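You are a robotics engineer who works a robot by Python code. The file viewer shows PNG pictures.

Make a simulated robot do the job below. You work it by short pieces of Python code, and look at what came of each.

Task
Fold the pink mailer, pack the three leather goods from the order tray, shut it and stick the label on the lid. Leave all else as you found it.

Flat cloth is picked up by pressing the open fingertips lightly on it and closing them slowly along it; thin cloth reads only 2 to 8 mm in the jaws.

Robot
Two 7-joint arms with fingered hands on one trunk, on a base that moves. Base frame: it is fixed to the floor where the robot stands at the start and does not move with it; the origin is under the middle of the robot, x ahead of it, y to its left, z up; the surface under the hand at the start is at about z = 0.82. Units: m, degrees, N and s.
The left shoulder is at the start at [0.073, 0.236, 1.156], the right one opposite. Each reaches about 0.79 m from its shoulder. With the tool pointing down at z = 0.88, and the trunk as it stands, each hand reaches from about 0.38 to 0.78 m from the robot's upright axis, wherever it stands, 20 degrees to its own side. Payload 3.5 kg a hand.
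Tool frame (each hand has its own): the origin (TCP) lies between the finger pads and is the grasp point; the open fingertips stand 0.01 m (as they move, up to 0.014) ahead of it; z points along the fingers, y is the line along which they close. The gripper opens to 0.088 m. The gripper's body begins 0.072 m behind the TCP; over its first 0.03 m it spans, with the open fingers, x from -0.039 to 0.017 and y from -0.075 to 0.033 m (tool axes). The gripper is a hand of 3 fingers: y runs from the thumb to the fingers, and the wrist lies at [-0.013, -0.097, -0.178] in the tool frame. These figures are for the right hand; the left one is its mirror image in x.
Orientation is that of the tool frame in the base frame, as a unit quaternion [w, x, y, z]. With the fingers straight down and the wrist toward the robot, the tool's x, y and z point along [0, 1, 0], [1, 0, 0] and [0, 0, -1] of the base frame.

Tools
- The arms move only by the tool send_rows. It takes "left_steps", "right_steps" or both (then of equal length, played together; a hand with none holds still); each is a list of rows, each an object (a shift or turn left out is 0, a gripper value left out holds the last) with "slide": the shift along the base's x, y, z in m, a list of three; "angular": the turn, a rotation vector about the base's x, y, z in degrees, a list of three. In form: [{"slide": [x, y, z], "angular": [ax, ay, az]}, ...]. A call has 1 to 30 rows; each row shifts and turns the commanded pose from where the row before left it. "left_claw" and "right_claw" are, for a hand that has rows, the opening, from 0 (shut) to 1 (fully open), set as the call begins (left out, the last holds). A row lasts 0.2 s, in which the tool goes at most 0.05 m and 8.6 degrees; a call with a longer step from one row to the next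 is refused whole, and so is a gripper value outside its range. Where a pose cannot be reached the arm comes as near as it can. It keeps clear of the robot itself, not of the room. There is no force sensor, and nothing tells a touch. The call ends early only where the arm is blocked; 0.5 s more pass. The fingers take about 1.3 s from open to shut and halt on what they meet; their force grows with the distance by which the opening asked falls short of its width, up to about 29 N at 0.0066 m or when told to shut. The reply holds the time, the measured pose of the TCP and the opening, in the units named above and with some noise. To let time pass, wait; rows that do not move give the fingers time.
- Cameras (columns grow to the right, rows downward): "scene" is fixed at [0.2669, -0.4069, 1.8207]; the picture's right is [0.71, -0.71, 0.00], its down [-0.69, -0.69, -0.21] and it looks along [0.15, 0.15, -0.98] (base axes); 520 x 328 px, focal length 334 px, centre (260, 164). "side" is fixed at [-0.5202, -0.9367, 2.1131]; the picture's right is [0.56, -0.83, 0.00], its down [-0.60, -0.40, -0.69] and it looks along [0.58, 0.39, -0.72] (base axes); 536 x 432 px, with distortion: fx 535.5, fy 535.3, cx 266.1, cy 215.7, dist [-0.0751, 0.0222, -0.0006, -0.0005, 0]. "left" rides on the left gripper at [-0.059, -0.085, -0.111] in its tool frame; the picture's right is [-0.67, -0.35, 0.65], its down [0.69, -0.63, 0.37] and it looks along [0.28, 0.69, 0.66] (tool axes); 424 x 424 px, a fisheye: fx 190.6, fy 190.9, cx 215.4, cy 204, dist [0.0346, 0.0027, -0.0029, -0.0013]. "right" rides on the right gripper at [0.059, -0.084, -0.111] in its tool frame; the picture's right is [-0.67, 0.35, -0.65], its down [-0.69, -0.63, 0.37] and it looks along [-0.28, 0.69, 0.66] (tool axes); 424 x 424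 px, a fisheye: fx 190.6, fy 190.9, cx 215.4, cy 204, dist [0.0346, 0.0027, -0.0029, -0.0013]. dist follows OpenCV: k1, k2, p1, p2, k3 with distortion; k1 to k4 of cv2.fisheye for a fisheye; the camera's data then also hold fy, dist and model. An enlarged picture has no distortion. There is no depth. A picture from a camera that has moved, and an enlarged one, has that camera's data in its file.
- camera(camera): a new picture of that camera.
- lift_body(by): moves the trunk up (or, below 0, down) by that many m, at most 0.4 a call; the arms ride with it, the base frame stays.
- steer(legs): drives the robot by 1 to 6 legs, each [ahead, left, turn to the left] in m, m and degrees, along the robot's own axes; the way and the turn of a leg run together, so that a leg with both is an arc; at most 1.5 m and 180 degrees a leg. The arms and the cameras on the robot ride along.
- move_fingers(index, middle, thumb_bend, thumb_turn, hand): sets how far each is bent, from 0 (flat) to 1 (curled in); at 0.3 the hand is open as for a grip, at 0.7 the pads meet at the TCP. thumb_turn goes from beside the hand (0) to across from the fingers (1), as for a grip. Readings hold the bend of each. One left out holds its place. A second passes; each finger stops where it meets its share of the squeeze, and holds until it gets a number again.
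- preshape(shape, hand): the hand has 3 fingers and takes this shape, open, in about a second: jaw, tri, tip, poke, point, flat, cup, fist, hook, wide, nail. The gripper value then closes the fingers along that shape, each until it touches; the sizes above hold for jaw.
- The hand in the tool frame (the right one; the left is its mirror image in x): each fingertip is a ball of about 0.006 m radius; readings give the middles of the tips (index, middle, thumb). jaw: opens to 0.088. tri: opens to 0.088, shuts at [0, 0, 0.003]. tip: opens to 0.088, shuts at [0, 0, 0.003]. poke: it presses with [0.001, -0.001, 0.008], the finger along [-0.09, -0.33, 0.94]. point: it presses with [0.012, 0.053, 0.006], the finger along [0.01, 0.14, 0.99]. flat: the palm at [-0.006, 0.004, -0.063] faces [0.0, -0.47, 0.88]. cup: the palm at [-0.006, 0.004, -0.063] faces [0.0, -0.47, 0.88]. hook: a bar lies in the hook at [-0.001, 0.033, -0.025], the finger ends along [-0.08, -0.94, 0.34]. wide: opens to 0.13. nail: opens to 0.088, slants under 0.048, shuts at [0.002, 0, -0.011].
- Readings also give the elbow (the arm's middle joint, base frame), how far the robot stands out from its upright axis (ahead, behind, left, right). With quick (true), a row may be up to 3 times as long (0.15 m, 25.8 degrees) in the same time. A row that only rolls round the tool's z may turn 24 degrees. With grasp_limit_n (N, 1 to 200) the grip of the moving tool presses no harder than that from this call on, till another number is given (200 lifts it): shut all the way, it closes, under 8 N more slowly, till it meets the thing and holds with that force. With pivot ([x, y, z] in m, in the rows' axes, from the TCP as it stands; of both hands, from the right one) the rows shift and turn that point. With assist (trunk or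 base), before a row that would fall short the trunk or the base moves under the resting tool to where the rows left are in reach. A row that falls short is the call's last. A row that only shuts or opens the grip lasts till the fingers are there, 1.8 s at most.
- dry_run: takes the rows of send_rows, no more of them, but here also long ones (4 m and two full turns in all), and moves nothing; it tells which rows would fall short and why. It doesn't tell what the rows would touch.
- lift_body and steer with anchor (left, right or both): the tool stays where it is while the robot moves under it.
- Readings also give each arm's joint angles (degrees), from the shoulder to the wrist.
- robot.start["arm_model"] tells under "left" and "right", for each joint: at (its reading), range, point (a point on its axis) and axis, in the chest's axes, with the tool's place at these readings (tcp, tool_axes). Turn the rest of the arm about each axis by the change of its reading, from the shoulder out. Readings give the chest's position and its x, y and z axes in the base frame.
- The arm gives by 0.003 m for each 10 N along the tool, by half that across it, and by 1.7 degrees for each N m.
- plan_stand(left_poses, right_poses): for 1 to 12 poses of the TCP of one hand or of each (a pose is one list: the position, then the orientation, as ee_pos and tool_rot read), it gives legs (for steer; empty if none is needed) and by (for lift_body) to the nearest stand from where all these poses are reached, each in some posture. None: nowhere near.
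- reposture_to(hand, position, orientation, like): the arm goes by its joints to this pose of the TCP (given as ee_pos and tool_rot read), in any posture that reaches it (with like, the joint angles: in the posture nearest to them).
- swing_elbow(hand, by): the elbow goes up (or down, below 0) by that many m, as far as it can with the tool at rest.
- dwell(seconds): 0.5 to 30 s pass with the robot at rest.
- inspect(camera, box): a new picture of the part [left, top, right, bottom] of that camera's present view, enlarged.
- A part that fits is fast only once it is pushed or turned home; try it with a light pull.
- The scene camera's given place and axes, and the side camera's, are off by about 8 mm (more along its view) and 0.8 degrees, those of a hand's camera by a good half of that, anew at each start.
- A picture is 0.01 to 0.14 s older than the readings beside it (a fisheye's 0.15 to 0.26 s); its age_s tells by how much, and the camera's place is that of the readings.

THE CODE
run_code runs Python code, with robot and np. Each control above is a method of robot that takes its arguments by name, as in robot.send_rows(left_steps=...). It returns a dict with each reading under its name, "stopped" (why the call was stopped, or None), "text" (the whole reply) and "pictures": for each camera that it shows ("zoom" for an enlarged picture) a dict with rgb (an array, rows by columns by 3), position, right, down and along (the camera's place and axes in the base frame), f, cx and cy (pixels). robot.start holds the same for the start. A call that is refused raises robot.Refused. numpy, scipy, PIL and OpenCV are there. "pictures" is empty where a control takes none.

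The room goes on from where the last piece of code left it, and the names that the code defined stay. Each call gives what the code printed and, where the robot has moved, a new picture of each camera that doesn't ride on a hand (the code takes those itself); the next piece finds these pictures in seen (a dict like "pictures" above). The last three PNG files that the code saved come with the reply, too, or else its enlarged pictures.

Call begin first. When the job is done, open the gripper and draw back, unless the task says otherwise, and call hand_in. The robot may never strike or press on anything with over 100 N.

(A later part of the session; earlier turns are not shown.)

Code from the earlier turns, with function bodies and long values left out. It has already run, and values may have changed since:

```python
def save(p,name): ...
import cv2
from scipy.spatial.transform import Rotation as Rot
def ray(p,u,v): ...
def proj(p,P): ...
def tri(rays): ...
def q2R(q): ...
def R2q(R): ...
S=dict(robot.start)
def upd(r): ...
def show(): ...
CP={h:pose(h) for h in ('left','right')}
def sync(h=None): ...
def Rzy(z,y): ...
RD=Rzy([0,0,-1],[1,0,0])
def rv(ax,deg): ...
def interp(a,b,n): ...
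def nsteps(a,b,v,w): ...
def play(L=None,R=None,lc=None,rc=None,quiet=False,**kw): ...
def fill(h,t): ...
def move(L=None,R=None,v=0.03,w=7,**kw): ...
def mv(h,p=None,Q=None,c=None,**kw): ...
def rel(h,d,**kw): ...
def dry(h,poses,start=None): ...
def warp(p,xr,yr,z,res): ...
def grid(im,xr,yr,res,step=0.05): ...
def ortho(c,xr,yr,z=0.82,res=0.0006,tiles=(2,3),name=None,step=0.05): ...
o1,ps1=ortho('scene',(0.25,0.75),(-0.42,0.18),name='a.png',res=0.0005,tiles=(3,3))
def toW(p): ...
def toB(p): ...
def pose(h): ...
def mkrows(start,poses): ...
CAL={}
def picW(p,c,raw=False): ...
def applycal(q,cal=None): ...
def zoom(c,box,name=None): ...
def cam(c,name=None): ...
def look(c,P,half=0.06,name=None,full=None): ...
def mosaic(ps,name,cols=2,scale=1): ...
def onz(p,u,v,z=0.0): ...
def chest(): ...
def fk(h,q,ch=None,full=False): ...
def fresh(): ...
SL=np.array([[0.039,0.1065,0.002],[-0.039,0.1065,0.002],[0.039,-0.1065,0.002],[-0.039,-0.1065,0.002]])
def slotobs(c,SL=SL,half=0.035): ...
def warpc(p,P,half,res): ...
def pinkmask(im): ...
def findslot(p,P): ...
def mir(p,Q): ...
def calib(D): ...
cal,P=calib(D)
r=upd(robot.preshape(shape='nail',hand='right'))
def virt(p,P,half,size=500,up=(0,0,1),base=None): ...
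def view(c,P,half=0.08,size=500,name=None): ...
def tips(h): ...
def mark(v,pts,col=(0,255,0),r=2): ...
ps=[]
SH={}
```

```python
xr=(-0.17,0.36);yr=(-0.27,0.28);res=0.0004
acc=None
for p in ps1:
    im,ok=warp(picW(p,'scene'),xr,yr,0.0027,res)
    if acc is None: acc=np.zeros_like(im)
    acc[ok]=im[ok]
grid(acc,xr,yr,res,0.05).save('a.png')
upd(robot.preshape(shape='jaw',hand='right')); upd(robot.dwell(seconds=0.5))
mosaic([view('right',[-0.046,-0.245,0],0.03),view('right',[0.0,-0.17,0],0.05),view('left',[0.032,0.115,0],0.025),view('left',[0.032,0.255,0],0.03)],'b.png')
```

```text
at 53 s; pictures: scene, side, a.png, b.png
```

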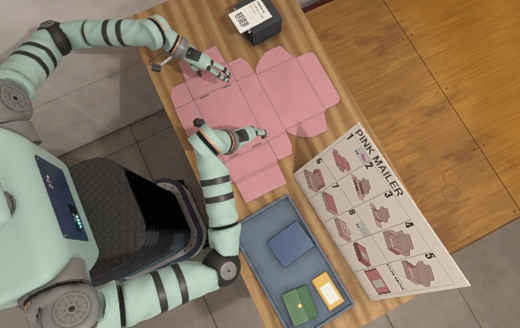

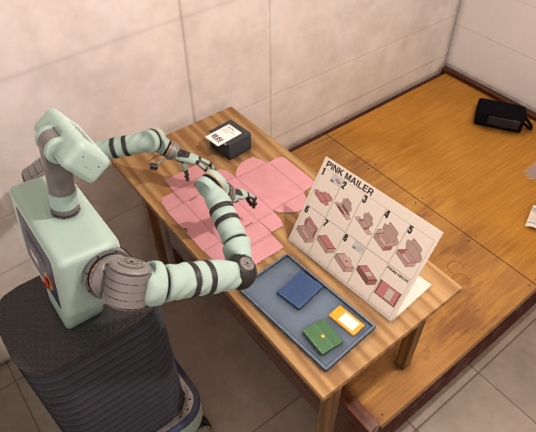

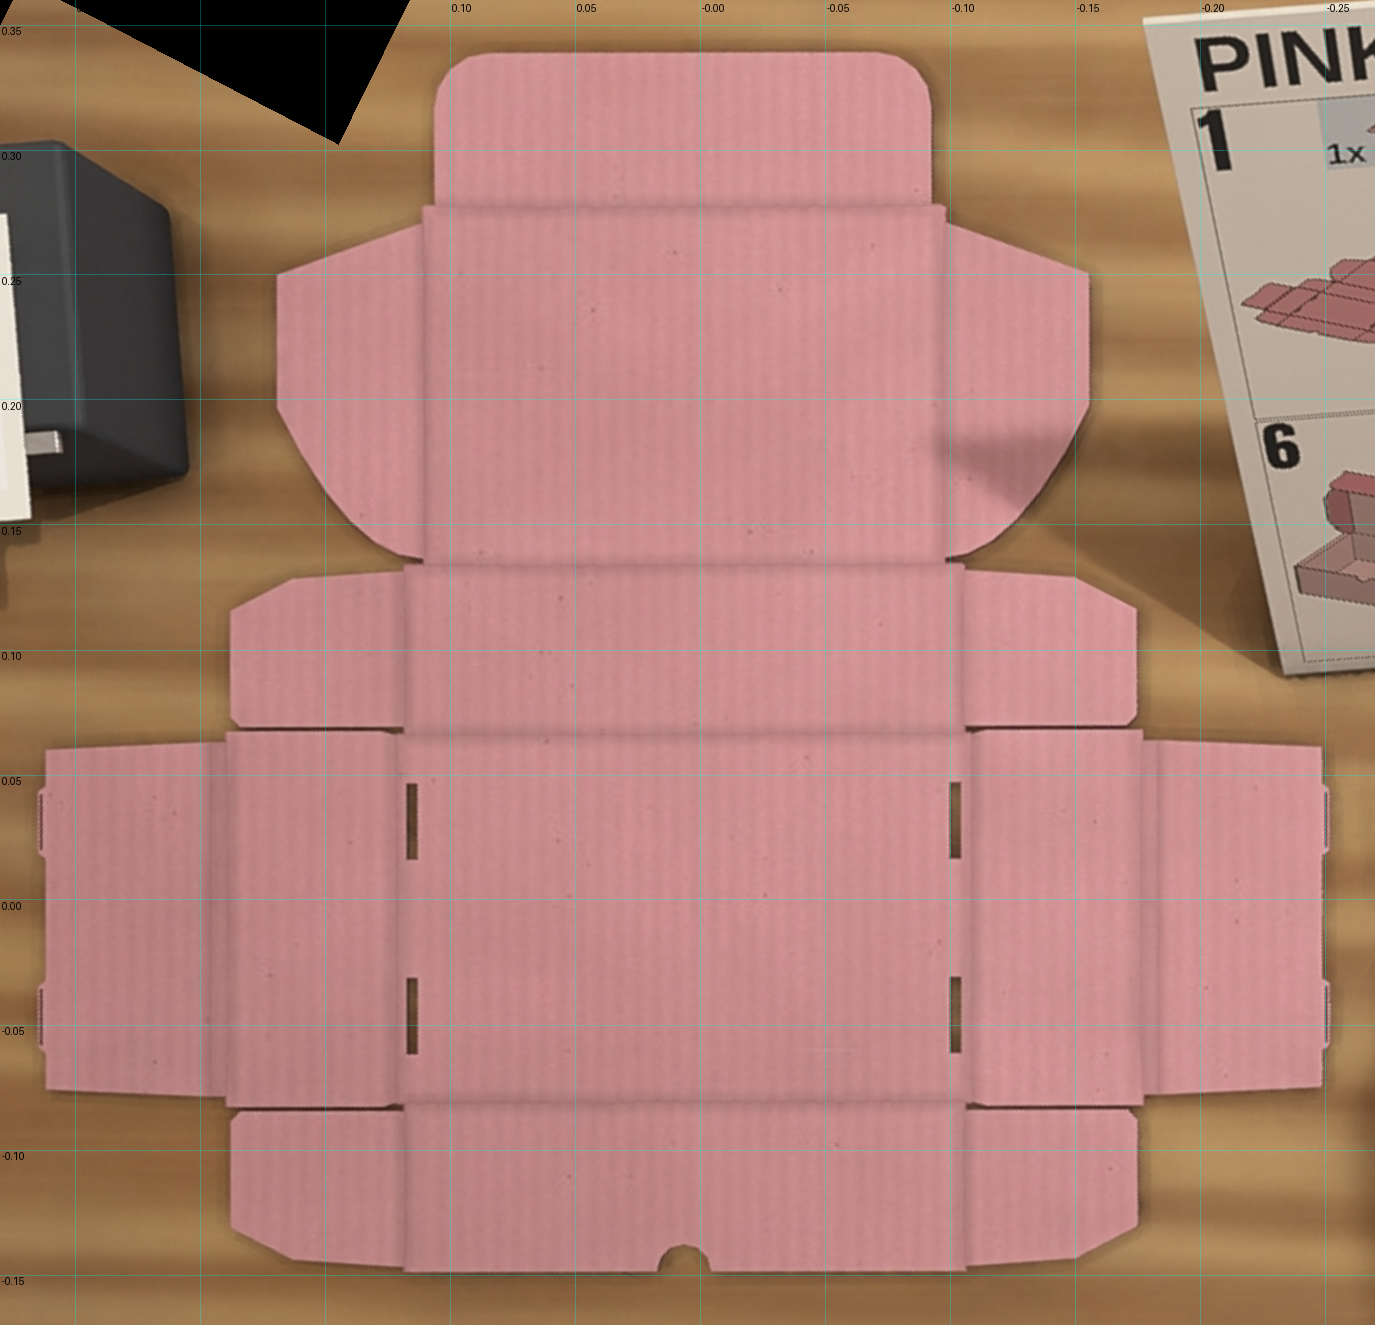

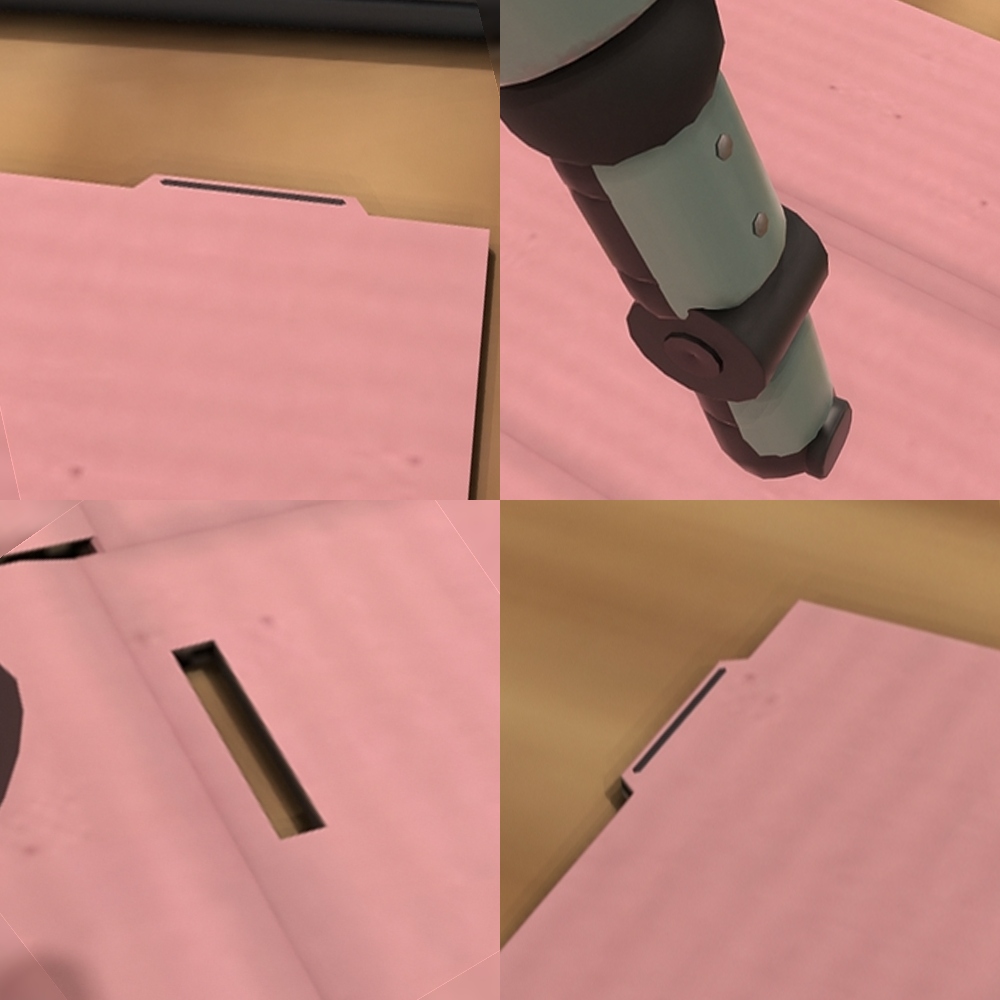

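```python
def yaw(a): return rv([0,0,1],a)
def at(v,P,Q): return (np.array(P,float)-Q.apply(v),Q)
BX=np.array([-0.0070,0.0063,0.0]); 
def grip(h,c,**kw): return mv(h,c=c,quiet=True,**kw)
def wait(t=0.5): upd(robot.dwell(seconds=t))
def shape(h,s):
    upd(robot.preshape(shape=s,hand=h)); wait()
def fingers(h,**k):
    upd(robot.move_fingers(hand=h,**k)); wait(); print(h,'bend',S[h+'_bend'],'tips',S[h+'_fingertips'])
shape('right','nail'); grip('right',0.54); fingers('right',index=0.9)
move(L=([0.005,0.075,0.05],yaw(-50)*RD),R=([-0.14,-0.05,0.06],RD),lc=0.6)
wait(); print(S['left_fingertips'])
for z in (0.02,0.015,0.013,0.012,0.011,0.010,0.009):
    mv('left',[0.005,0.075,z],quiet=True); print(z,pose('left')[0],tips('left')[:,2],S['left_bend'])
show()
```

```text
right bend [0.9, 0.93, 0.38, 1.0] tips [[0.0049, -0.0131, -0.0321], [-0.0084, -0.0028, -0.0397], [0.0001, -0.03, -0.0112]]
left at [0.0027 0.0762 0.0485] err mm [-2.3  1.2 -1.5] deg [ 0.   0.  -0.1] w 0.0419
right at [-0.1386 -0.051   0.0625] err mm [ 1.4 -1.   2.5] deg [ 0.3 -0.   0.1] w 0.0121
[[-0.0048, 0.0319, 0.0036], [0.0088, 0.0312, 0.0029], [0.0004, -0.0339, 0.0029]]
0.02 [0.0046 0.076  0.0191] [0.0155 0.0162 0.0162] [0.46, 0.46, 0.47, 0.99]
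0.015 [0.0032 0.0774 0.0149] [0.0114 0.0121 0.0119] [0.46, 0.46, 0.47, 0.99]
0.013 [0.0042 0.0766 0.0117] [0.0081 0.0088 0.0088] [0.46, 0.46, 0.47, 0.99]
0.012 [0.0045 0.0766 0.0116] [0.0081 0.0088 0.0086] [0.46, 0.46, 0.47, 0.99]
0.011 [0.0041 0.0764 0.0114] [0.0079 0.0086 0.0084] [0.46, 0.46, 0.47, 1.0]
0.01 [0.0055 0.0766 0.0128] [0.0093 0.01   0.0098] [0.46, 0.47, 0.46, 1.0]
0.009 [0.0055 0.0766 0.0128] [0.0094 0.0101 0.0097] [0.46, 0.47, 0.46, 1.0]
left [0.0055 0.0766 0.0128] x [0.76 0.64 0.  ] y [ 0.64 -0.76  0.01] z [ 0.01 -0.   -1.  ] w 0.0527 jaw 
   j [45.6, 49.2, -38.0, 94.6, 85.8, -68.6, 8.2] elb [0.2844, 0.3025, 1.0002]
right [-0.1392 -0.0511  0.0633] x [-0.  1.  0.] y [1. 0. 0.] z [ 0.  0. -1.] w 0.0121 fingers 
   j [61.4, 14.5, -62.4, 114.2, 76.0, -144.3, 141.2] elb [0.1331, -0.3449, 0.9779]
t 65.5 stopped None base [-0.0892, -0.0204, -18.8] chest [-0.0784, -0.0239, 1.148]
at 66 s; pictures: scene, side
```

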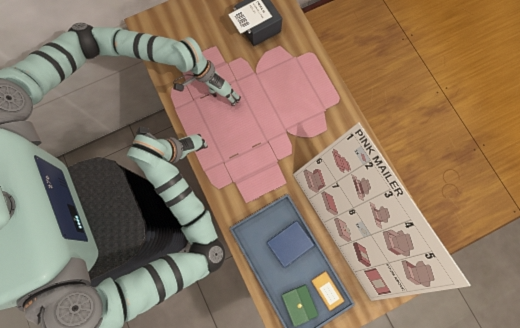

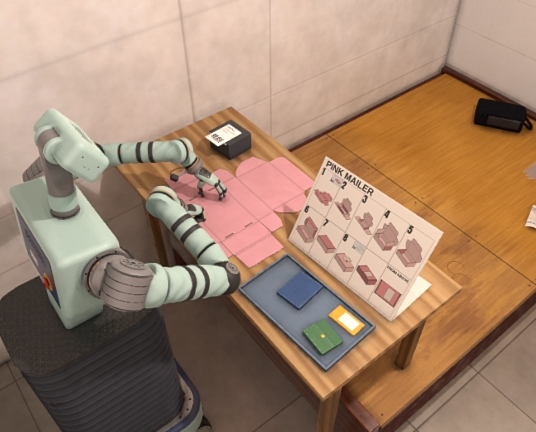

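```python
def avg(hs=('left','right'),n=6):
    P={h:[] for h in hs};V={h:[] for h in hs}
    for i in range(n):
        wait(0.5)
        for h in hs:
            p,Q=pose(h);P[h].append(p);V[h].append((Q*CP[h][1].inv()).as_rotvec())
    return {h:(np.mean(P[h],0),Rot.from_rotvec(np.mean(V[h],0))*CP[h][1],np.std(P[h],0)) for h in hs}
def resync(*hs,n=6):
    a=avg(hs,n)
    for h in hs: print(h,'resync mm',((a[h][0]-CP[h][0])*1000).round(1),'sd',(a[h][2]*1000).round(1)); CP[h]=a[h][:2]
resync('right',n=8)
TH=np.array([0.0,-0.030,-0.0112])
move(R=at(TH,[-0.162,-0.045,0.025],RD))
for z in (0.012,0.009,0.007,0.005):
    move(R=at(TH,[-0.162,-0.045,z],RD),quiet=True); a=avg(['right'],3)['right']; print(z,a[0]+a[1].apply(TH),S['right_fingertips'][2],S['right_bend'])
mosaic([view('right',[-0.155,-0.045,0.005],0.03),view('left',[-0.155,-0.045,0.005],0.03)],'a.png'); show()
```

```text
right resync mm [ 0.8 -1.   3.2] sd [0.  0.1 0.1]
right at [-0.133  -0.0449  0.012 ] err mm [-1.   0.1 -1.8] deg [0.  0.  0.1] w 0.0121
0.012 [-0.1624 -0.0448  0.0111] [0.0001, -0.03, -0.0112] [0.9, 0.93, 0.38, 1.0]
0.009 [-0.1641 -0.0454  0.0077] [0.0001, -0.03, -0.0112] [0.9, 0.93, 0.38, 1.0]
0.007 [-0.1634 -0.0447  0.0071] [0.0001, -0.0305, -0.0108] [0.9, 0.93, 0.38, 1.0]
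0.005 [-0.1633 -0.0447  0.007 ] [-0.0005, -0.0301, -0.0111] [0.9, 0.93, 0.38, 1.0]
left [0.0044 0.0774 0.0125] x [0.76 0.64 0.  ] y [ 0.64 -0.76  0.  ] z [ 0.01 -0.   -1.  ] w 0.0536 jaw 
   j [45.5, 49.0, -38.1, 94.2, 85.7, -68.4, 8.0] elb [0.2821, 0.3034, 1.0005]
right [-0.1333 -0.0446 -0.0044] x [-0.  1.  0.] y [ 1.    0.   -0.01] z [-0.01  0.   -1.  ] w 0.0117 fingers 
   j [58.7, 14.8, -70.0, 106.3, 59.3, -125.2, 131.3] elb [0.1189, -0.3498, 0.9636]
t 78.7 stopped None base [-0.0892, -0.0204, -18.8] chest [-0.0792, -0.023, 1.1484]
at 79 s; pictures: scene, side, a.png
```

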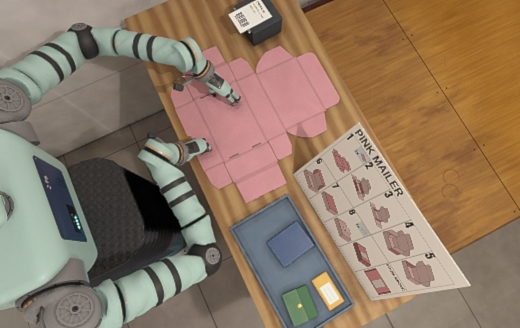

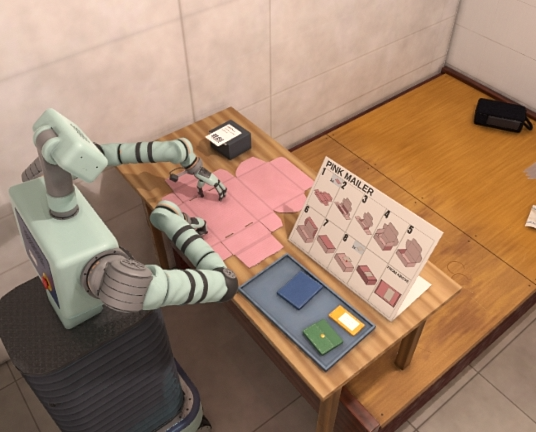

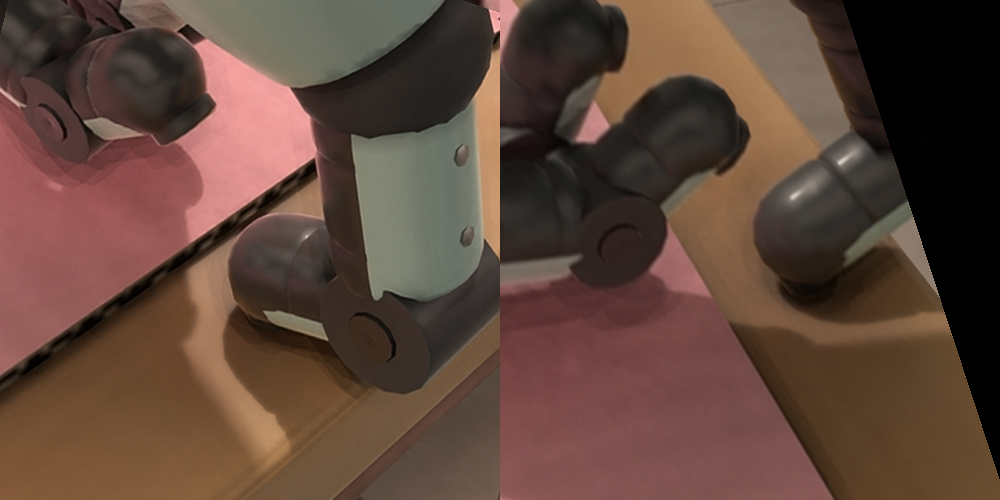

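```python
move(R=at(TH,[-0.149,-0.045,0.0062],RD),v=0.004); wait()
v1=[view('right',[-0.15,-0.045,0.005],0.03),view('left',[-0.15,-0.045,0.005],0.03)]
print(tips('right')[2],S['right_bend'])
move(R=at(TH,[-0.147,-0.045,0.018],RD),v=0.003); wait()
mosaic(v1+[view('right',[-0.15,-0.045,0.012],0.03),view('left',[-0.15,-0.045,0.012],0.03)],'a.png'); print(tips('right')[2],S['right_bend'])
```

```text
right at [-0.1216 -0.0447 -0.0037] err mm [-2.6  0.3  1.3] deg [-0.2  0.5  0.3] w 0.013
[-0.1527 -0.0444  0.0078] [0.9, 0.93, 0.38, 1.0]
right at [-0.1176 -0.0433  0.0038] err mm [-0.6  1.7 -3. ] deg [0.1 0.1 0.1] w 0.0127
[-0.149  -0.0427  0.0151] [0.9, 0.93, 0.38, 1.0]
at 82 s; pictures: scene, side, a.png
```

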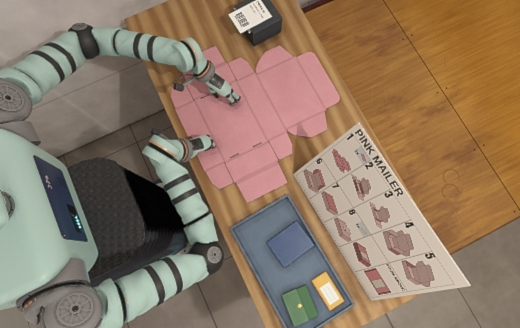

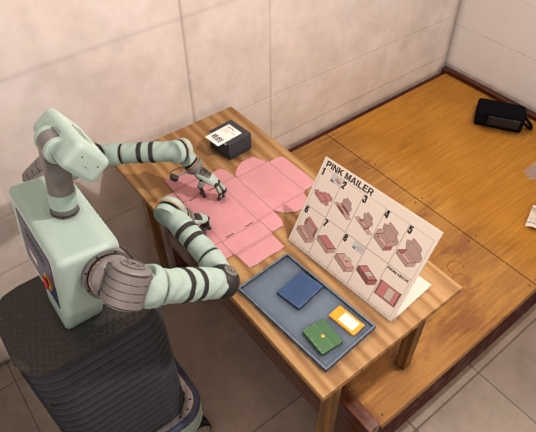

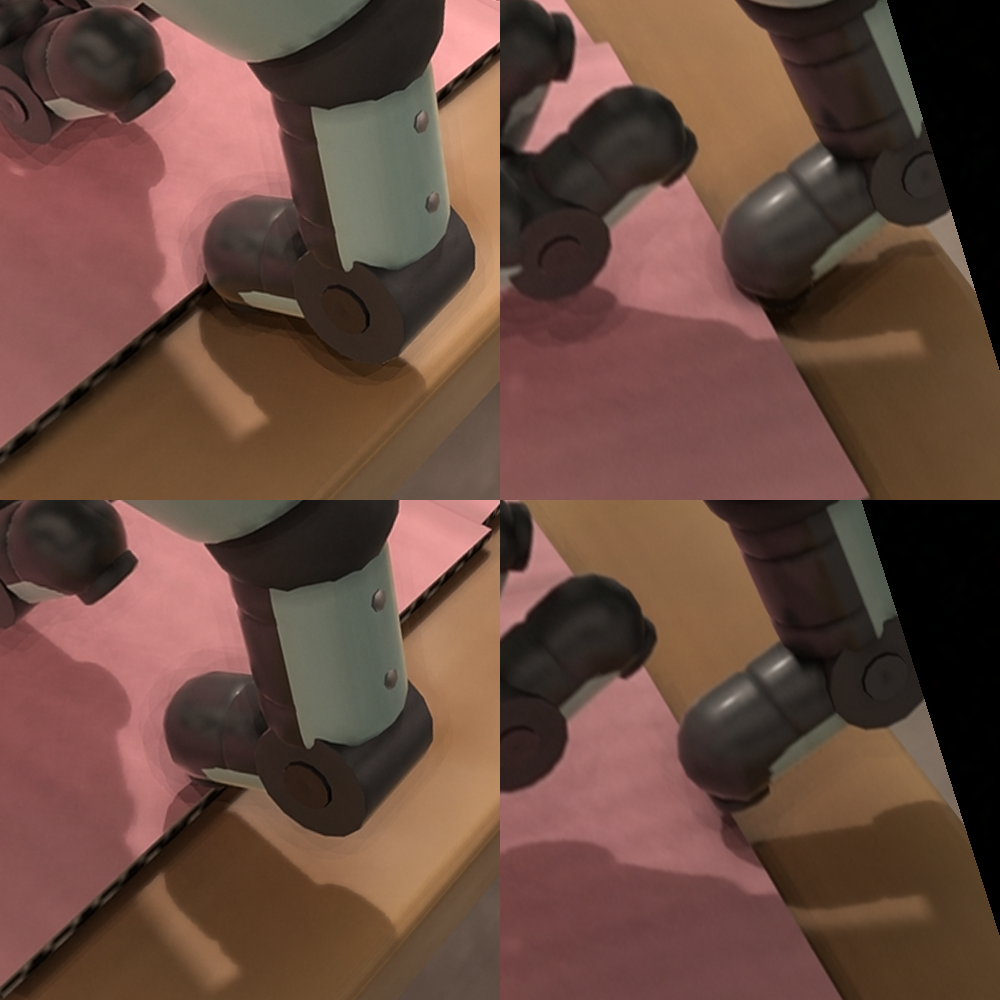

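```python
move(R=at(TH,[-0.165,-0.045,0.04],RD))
shape('right','nail'); grip('right',0.3); fingers('right',index=0.9)
TH=np.array(S['right_fingertips'][2]); Q=rv([0,1,0],-5)*RD
for k,p in slotobs('left',SL+BX*[1,1,0]):
    r=findslot(p,SL[k]+BX+[0,0,0.0007]); print(k,r and r[1])
move(R=at(TH,[-0.162,-0.045,0.015],Q))
move(R=at(TH,[-0.162,-0.045,0.007],Q),v=0.004)
ps=[]
for x,z in [(-0.150,0.007),(-0.150,0.009),(-0.150,0.011),(-0.1495,0.013),(-0.149,0.016),(-0.148,0.02)]:
    move(R=at(TH,[x,-0.045,z],Q),v=0.003,quiet=True); wait(); print(x,z,tips('right')[2])
    ps.append(view('left',[-0.15,-0.045,0.008],0.018))
mosaic(ps,'a.png',cols=3)
```

```text
right at [-0.135  -0.0439  0.0253] err mm [ 0.   1.1 -3.5] deg [0.1 0.2 0.1] w 0.0127
right bend [0.9, 0.93, 0.5, 1.0] tips [[0.0029, -0.0128, -0.0318], [-0.0077, -0.0031, -0.0404], [0.0007, -0.0195, -0.0127]]
0 None
1 [-0.0476  0.1129  0.0027]
2 [ 0.0315 -0.1018  0.0027]
3 [-0.0456 -0.1026  0.0027]
right at [-0.1396 -0.0447  0.0019] err mm [ 1.8  1.  -2.1] deg [-0.3 -0.1  0. ] w 0.0064
right at [-0.1414 -0.0442 -0.0033] err mm [0.1 1.5 0.7] deg [-0.2 -0.   0. ] w 0.0053
-0.15 0.007 [-0.1529 -0.0435  0.0063]
-0.15 0.009 [-0.1526 -0.0438  0.006 ]
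-0.15 0.011 [-0.1523 -0.0442  0.0065]
-0.1495 0.013 [-0.1518 -0.0437  0.0081]
-0.149 0.016 [-0.1512 -0.0449  0.012 ]
-0.148 0.02 [-0.15   -0.0447  0.0149]
at 97 s; pictures: scene, side, a.png
```

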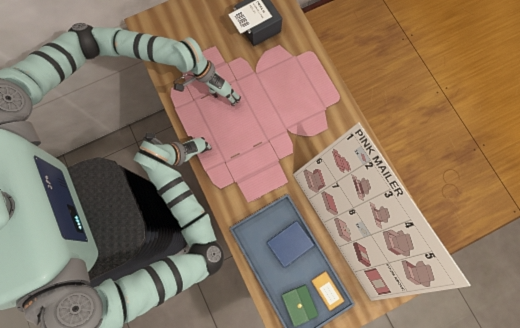

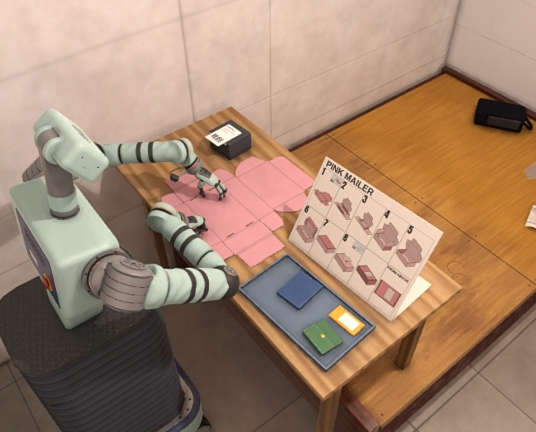

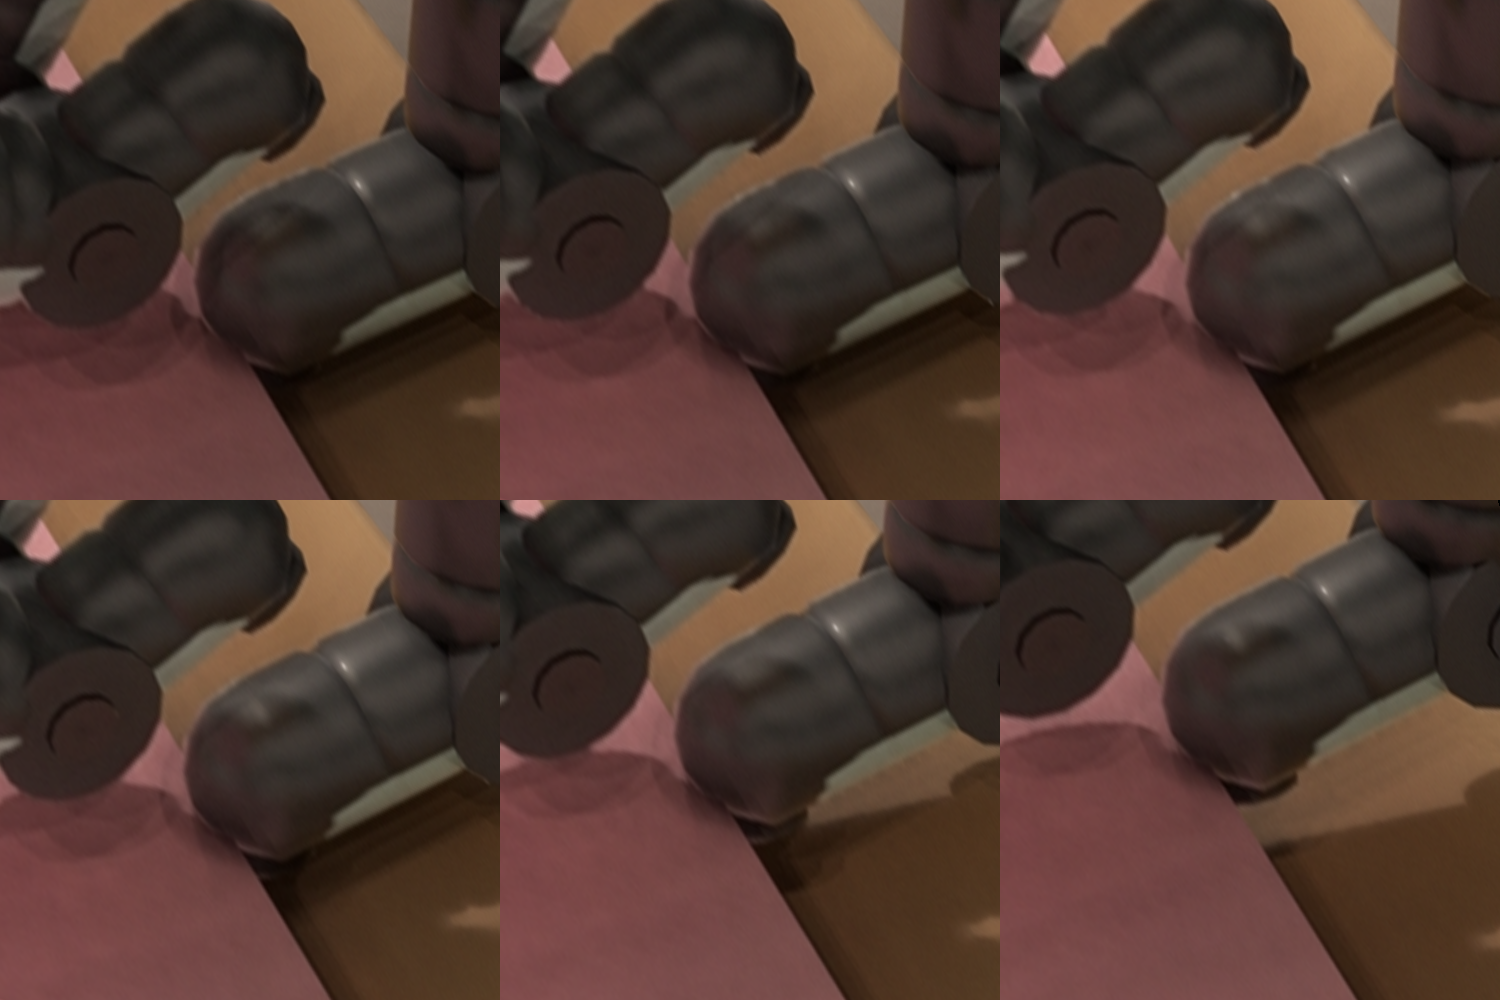

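```python
mosaic([view('right',[-0.15,-0.045,0.008],0.025),view('right',[-0.13,0.06,0.005],0.06)],'a.png'); print(S['right_bend'],S['right_fingertips'])
```

```text
[0.9, 0.93, 0.5, 1.0] [[0.0029, -0.0128, -0.0318], [-0.0077, -0.0031, -0.0404], [0.0009, -0.021, -0.0111]]
at 97 s; pictures: a.png
```

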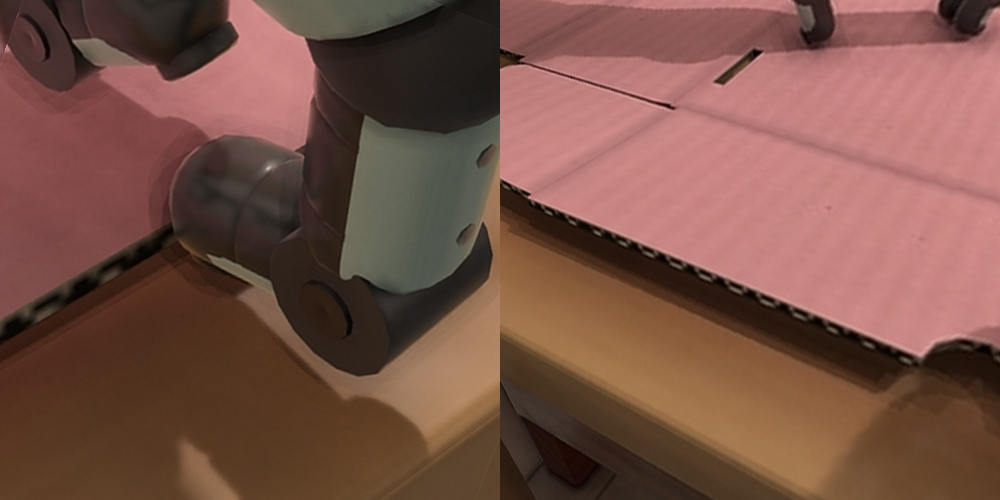

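```python
HF=np.array([-0.0812,-0.045,0.0015])
def fedge(t,r=0.0676): t=np.radians(t); return HF+r*np.array([-np.cos(t),0,np.sin(t)])
ps=[]
for a,b in ((7,40),(40,70)):
    play(R=[at(TH,fedge(t,0.0676-0.0025)+[-0.0017,0,0.0098],Q) for t in np.linspace(a,b,9)[1:]]); wait()
    ps+=[view('left',fedge(b,0.05),0.05),view('right',fedge(b,0.05),0.05)]
mosaic(ps,'a.png'); print(tips('right')[2]); show()
```

```text
right at [-0.1135 -0.0459  0.04  ] err mm [-1.2 -0.2 -2.2] deg [-0.2 -0.1  0.2] w 0.0085
right at [-0.0854 -0.0463  0.0589] err mm [-0.7 -0.6 -2.6] deg [-0.1 -0.1  0.1] w 0.0083
[-0.108  -0.0464  0.0663]
left [0.0056 0.0752 0.0116] x [0.76 0.64 0.01] y [ 0.64 -0.76  0.01] z [ 0.01 -0.   -1.  ] w 0.0481 jaw 
   j [45.6, 49.0, -38.1, 94.3, 85.6, -68.4, 8.1] elb [0.2849, 0.3001, 1.0003]
right [-0.0853 -0.0464  0.059 ] x [-0.  1. -0.] y [1.   0.   0.09] z [ 0.09 -0.   -1.  ] w 0.0081 fingers 
   j [65.4, 16.1, -64.4, 106.0, 62.8, -128.1, 128.9] elb [0.1442, -0.3521, 0.9962]
t 102.3 stopped None base [-0.0892, -0.0204, -18.8] chest [-0.0765, -0.0236, 1.1492]
at 102 s; pictures: scene, side, a.png
```

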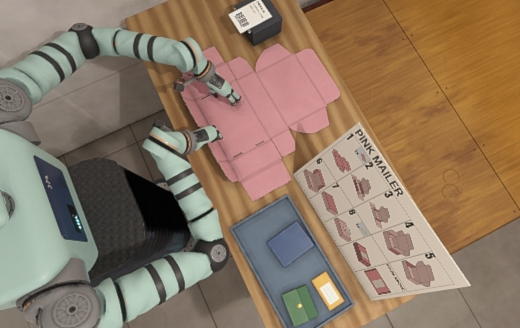

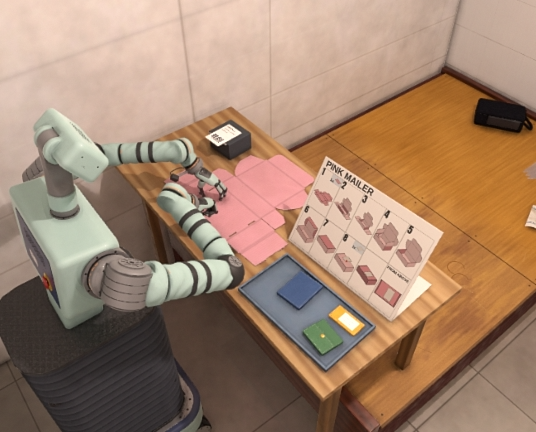

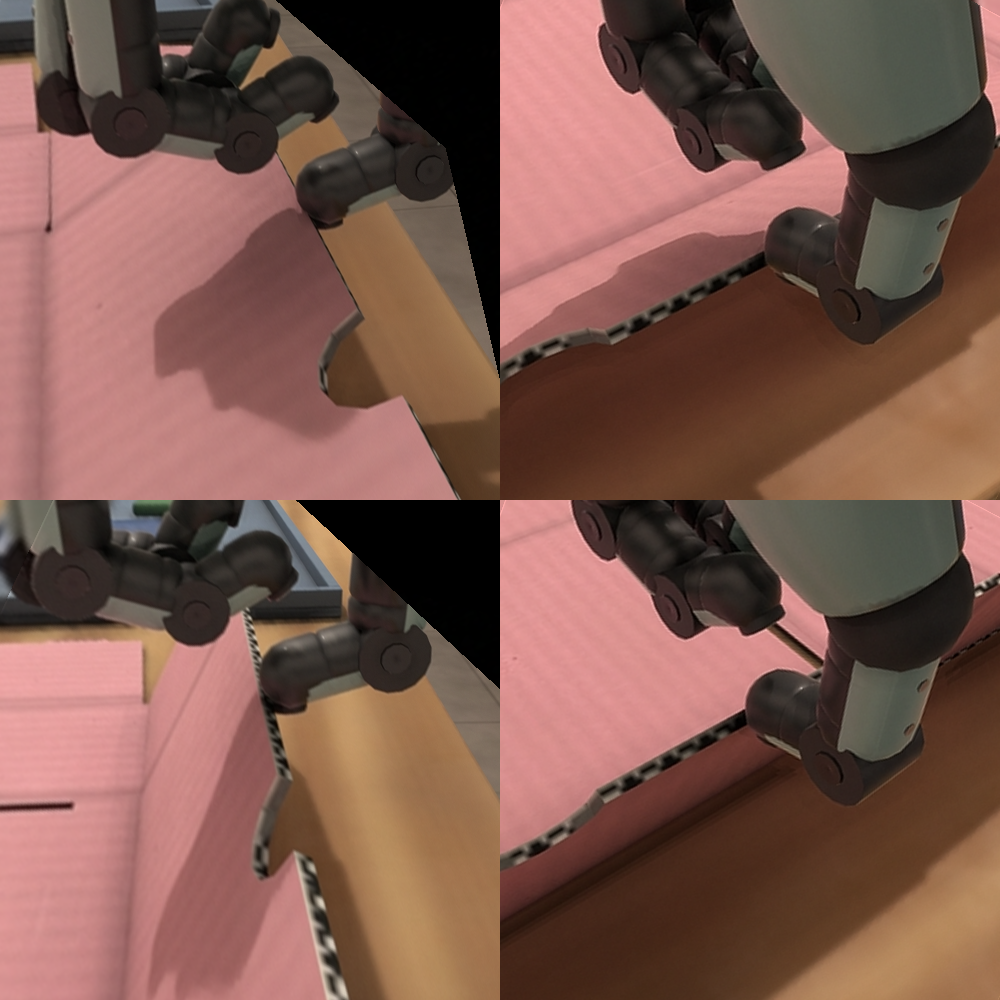

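```python
SLB=np.array([[0.039,0.1086,0.0027],[-0.039,0.1086,0.0027],[0.039,-0.1086,0.0027],[-0.039,-0.1086,0.0027]])
B=[-0.007,0.0063,0.13]
def RB(): return yaw(B[2])
def bw(p): return RB().apply(np.array(p,float))+[B[0],B[1],0]
def wb(p): return RB().inv().apply(np.array(p,float)-[B[0],B[1],0])
def findslot2(p,P,half=0.04):
    res=0.0002
    im,ok=warpc(p,P,half,res)
    m=((~pinkmask(im))&ok).astype(np.uint8)
    n,lab,st,ce=cv2.connectedComponentsWithStats(m); best=None
    for i in range(1,n):
        a=st[i,4]*res*res*1e6
        if 90<a<230:
            pts=np.argwhere(lab==i); w,vv=np.linalg.eigh(np.cov(pts.T)); ln=np.sqrt(12*w)*res*1e3
            if 27<ln[1]<34 and 3.3<ln[0]<6.5:
                d=np.hypot(*(ce[i]-half/res))
                if best is None or d<best[0]: best=(d,i)
    if best is None: return None
    c=ce[best[1]]; return np.array([P[0]+half-c[1]*res,P[1]+half-c[0]*res,P[2]])
def fit2d(A,Bp):
    A=np.array(A)[:,:2];Bp=np.array(Bp)[:,:2]; a=A-A.mean(0);b=Bp-Bp.mean(0)
    th=np.arctan2((a[:,0]*b[:,1]-a[:,1]*b[:,0]).sum(),(a*b).sum()); R=np.array([[np.cos(th),-np.sin(th)],[np.sin(th),np.cos(th)]])
    t=Bp.mean(0)-R@A.mean(0); return [float(t[0]),float(t[1]),float(np.degrees(th))],np.linalg.norm(A@R.T+t-Bp,axis=1)
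def boxpose(cams=('scene','left','right','side')):
    A=[];Bp=[];ks=[]
    for c in cams:
        for k,p in slotobs(c,bw(SLB),half=0.045):
            r=findslot2(p,bw(SLB[k]))
            if r is not None: A.append(SLB[k]);Bp.append(r);ks.append((c,k))
    if len({k for c,k in ks})<2: print('too few',ks,Bp); return
    b,e=fit2d(A,Bp); B[:]=b; print('B',np.round(B,4),ks,'res mm',(e*1000).round(1))
boxpose(); print(S['left_bend'],tips('left'))
view('scene',bw([0,0,0]),0.2,size=700,name='a.png');
```

```text
B [-0.0005  0.0055  2.9971] [('scene', 2), ('scene', 3), ('left', 1), ('left', 2), ('left', 3), ('side', 2), ('side', 3)] res mm [0.6 0.4 0.2 2.5 2.3 2.  2. ]
[0.47, 0.47, 0.5, 1.0] [[ 0.0219  0.0476  0.0083]
 [ 0.0339  0.0566  0.0084]
 [-0.0142  0.0961  0.0092]]
at 102 s; pictures: a.png
```

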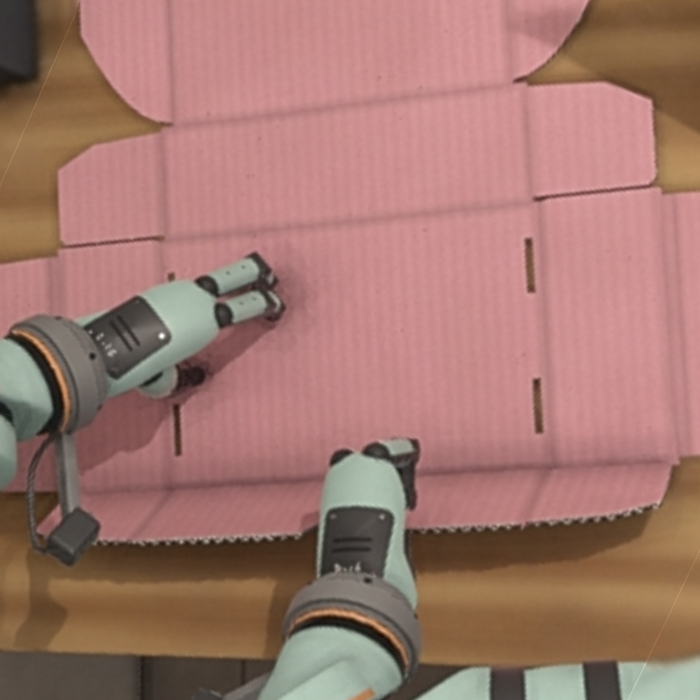

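```python
CP['right']=(CP['right'][0]+[-0.001,0,-0.0023],CP['right'][1])
def fball(t,r,y=-0.04,off=0.0075):
    t=np.radians(t); return bw(np.array([-0.074,y,0.0015])+r*np.array([-np.cos(t),0,np.sin(t)])+off*np.array([-np.sin(t),0,-np.cos(t)]))
print(wb(tips('right')[2]),wb(fball(70,0.067)))
y0=wb(tips('right')[2])[1]
Q=RB()*RD
play(R=[at(TH,fball(66,0.066,y0),Q),at(TH,fball(64,0.06,y0),Q),at(TH,fball(64,0.054,y0),Q)])
play(R=[at(TH,fball(t,0.054,y0),Q) for t in np.linspace(64,100,8)[1:]]); wait()
def wallang(c='left'):
    return view(c,bw([-0.074,-0.03,0.035]),0.08)
ps=[wallang()]
play(R=[at(TH,fball(t,0.054,y0),Q) for t in np.linspace(100,40,8)[1:]]); wait(1)
ps+=[wallang()]
def drawarc(v,y=0.01):
    for t in range(0,181,10):
        mark(v,[fball(t,0.0676,y,0)],col=(255,0,0) if t==90 else (0,255,0))
    mark(v,[fball(0,0,y,0)],col=(0,0,255)); return v
mosaic([drawarc(p) for p in ps],'a.png')
```

```text
[-0.1101 -0.0463  0.0663] [-0.104  -0.04    0.0619]
right at [-0.0859 -0.0465  0.0369] err mm [-3.1 -0.7  2.9] deg [ 0.1 -0.1  0.2] w 0.0072
right at [-0.0534 -0.0441  0.0457] err mm [-2.9 -0.   2.4] deg [0.1 0.1 0.2] w 0.0072
right at [-0.0972 -0.0446  0.0176] err mm [ 1.4  2.  -0.2] deg [0.1 0.1 0. ] w 0.0067
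at 108 s; pictures: scene, side, a.png
```

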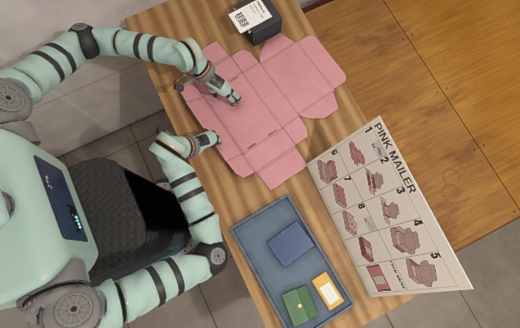

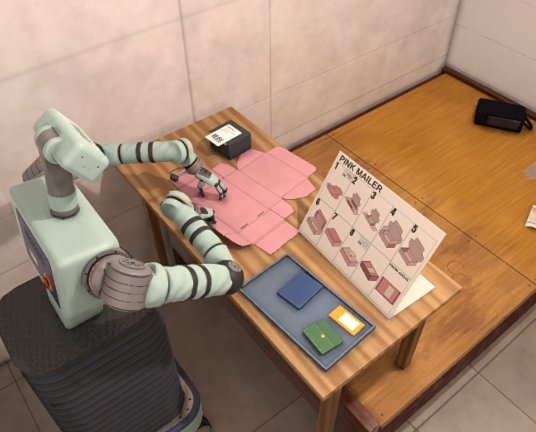

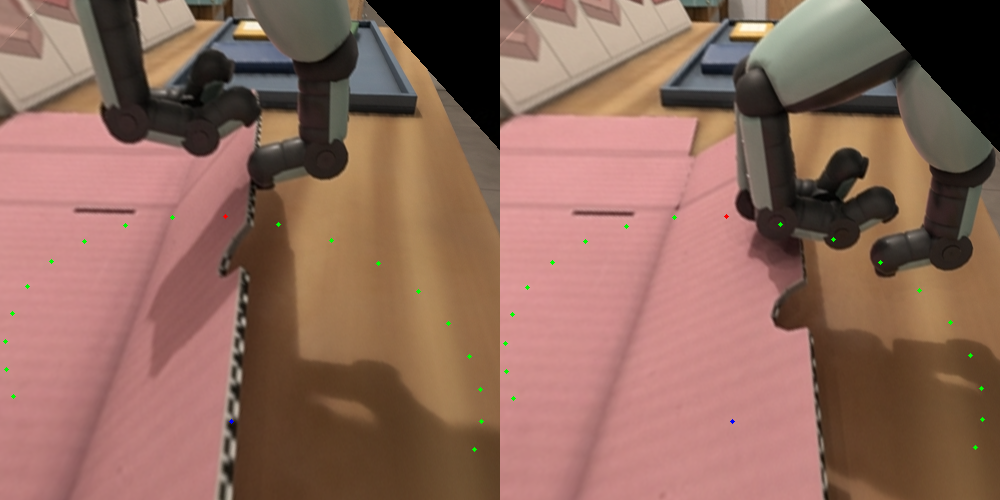

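```python
rel('right',[0,0,0.07]); rel('right',[-0.02,-0.06,0.03]); wait()
B[:]=[0.025,0.01,14]; boxpose()
o,_=ortho('scene',(-0.2,0.4),(-0.7,0.3),z=0.0027,res=0.0008,tiles=(2,3),name='a.png')
print(S['left_bend'],tips('left'))
```

```text
right at [-0.0978 -0.047   0.0868] err mm [ 0.8 -0.4 -1. ] deg [0.1 0.1 0. ] w 0.0067
right at [-0.1182 -0.1059  0.1178] err mm [0.4 0.8 0. ] deg [0.2 0.  0. ] w 0.0067
B [0.038  0.0139 8.4727] [('scene', 0), ('scene', 2), ('scene', 3), ('left', 0), ('left', 2), ('left', 3), ('right', 0), ('right', 2), ('right', 3), ('side', 2), ('side', 3)] res mm [1.3 0.8 1.  2.6 2.6 2.3 1.6 1.1 0.3 2.3 1.8]
[0.47, 0.46, 0.49, 1.0] [[ 0.0219  0.0475  0.0091]
 [ 0.0339  0.0551  0.009 ]
 [-0.0152  0.0994  0.0103]]
at 111 s; pictures: scene, side, a.png
```

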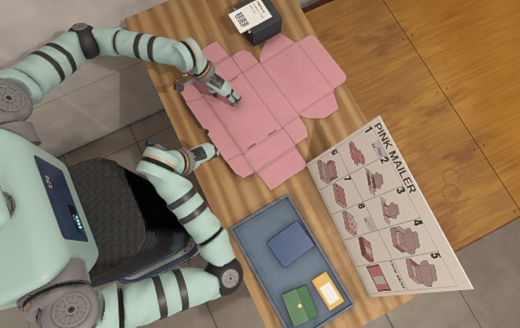

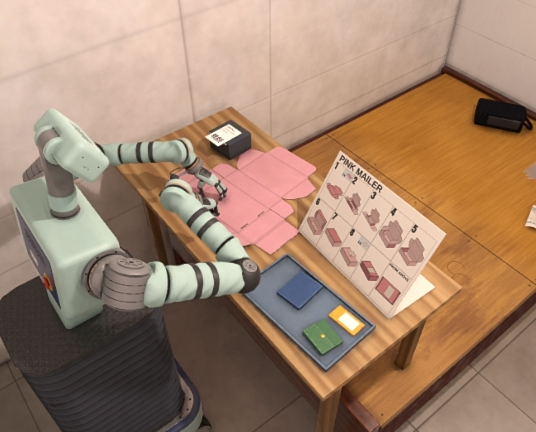

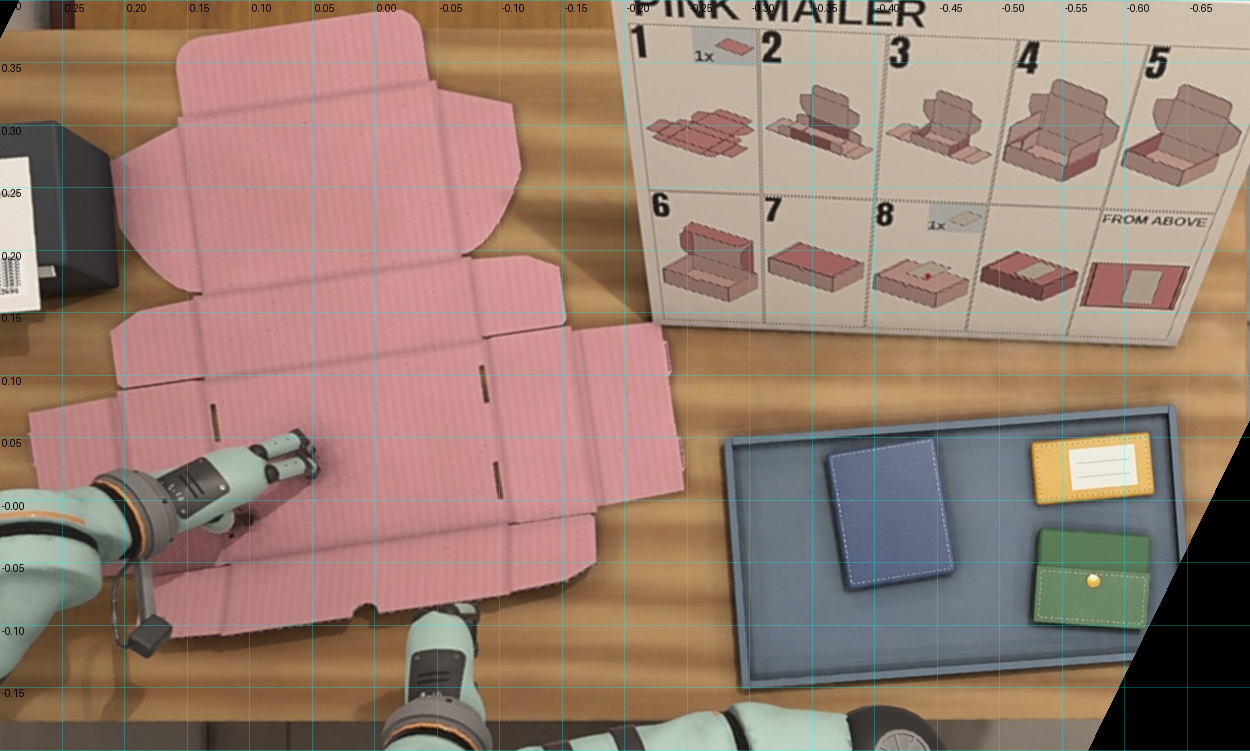

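```python
rel('left',[0,0,0.03]); grip('left',1.0); resync('left',n=2)
Ql=yaw(-75)*RD
mv('left',bw([0.02,0.045,0.03]),RB()*Ql); resync('left',n=2)
for z in (0.016,0.012,0.010,0.008):
    mv('left',bw([0.02,0.045,z]),quiet=True,v=0.008); print(z,pose('left')[0],tips('left')[:,2],S['left_bend'])
B0=list(B); B[:]=[-0.012,0.0063,0]
mv('left',bw([0.02,0.045,0.008]),RB()*Ql,v=0.006,w=1.5); wait()
print(S['left_bend'],tips('left'))
boxpose(); show()
```

```text
left at [0.0045 0.0752 0.04  ] err mm [-0.5  0.2  1. ] deg [-0.  -0.2  0. ] w 0.0512
left resync mm [-0.4  0.2  0.8] sd [0. 0. 0.]
left at [0.0497 0.0623 0.0294] err mm [-1.4  1.  -0.6] deg [-0.2 -0.1  0.2] w 0.0857
left resync mm [-1.2  1.  -0.8] sd [0. 0. 0.]
0.016 [0.0507 0.0613 0.0143] [0.0125 0.0111 0.0133] [0.3, 0.3, 0.33, 0.97]
0.012 [0.0519 0.0614 0.0124] [0.0107 0.0093 0.0113] [0.3, 0.3, 0.33, 0.97]
0.01 [0.0519 0.0613 0.0122] [0.0107 0.0094 0.0109] [0.3, 0.3, 0.33, 0.97]
0.008 [0.0519 0.0613 0.0117] [0.0105 0.0087 0.0101] [0.3, 0.3, 0.33, 0.97]
left at [0.0107 0.0484 0.0122] err mm [ 2.7 -2.9  4.2] deg [-0.8 -0.4  0.5] w 0.0858
[0.3, 0.3, 0.29, 0.97] [[ 0.0188 -0.0017  0.0111]
 [ 0.0325  0.0026  0.0093]
 [-0.0019  0.096   0.0105]]
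too few [('scene', 2), ('left', 2), ('right', 2), ('side', 2)] [array([ 0.0163, -0.0987,  0.0027]), array([ 0.0132, -0.0965,  0.0027]), array([ 0.0152, -0.0996,  0.0027]), array([ 0.0171, -0.1   ,  0.0027])]
left [0.0106 0.0483 0.0122] x [0.96 0.27 0.  ] y [ 0.27 -0.96  0.02] z [ 0.01 -0.01 -1.  ] w 0.0858 jaw 
   j [51.5, 43.0, -38.3, 81.7, 105.4, -77.8, -21.8] elb [0.3022, 0.2635, 0.9997]
right [-0.1172 -0.1064  0.118 ] x [-0.05  1.    0.  ] y [ 1.    0.05 -0.  ] z [-0.  0. -1.] w 0.0067 fingers 
   j [68.3, 28.0, -57.5, 123.2, 88.3, -141.4, 138.4] elb [0.1374, -0.4096, 1.0297]
t 120.1 stopped None base [-0.0892, -0.0204, -18.8] chest [-0.0763, -0.024, 1.1467]
at 120 s; pictures: scene, side, 408_zoom.png, 409_zoom.png, 410_zoom.png
```

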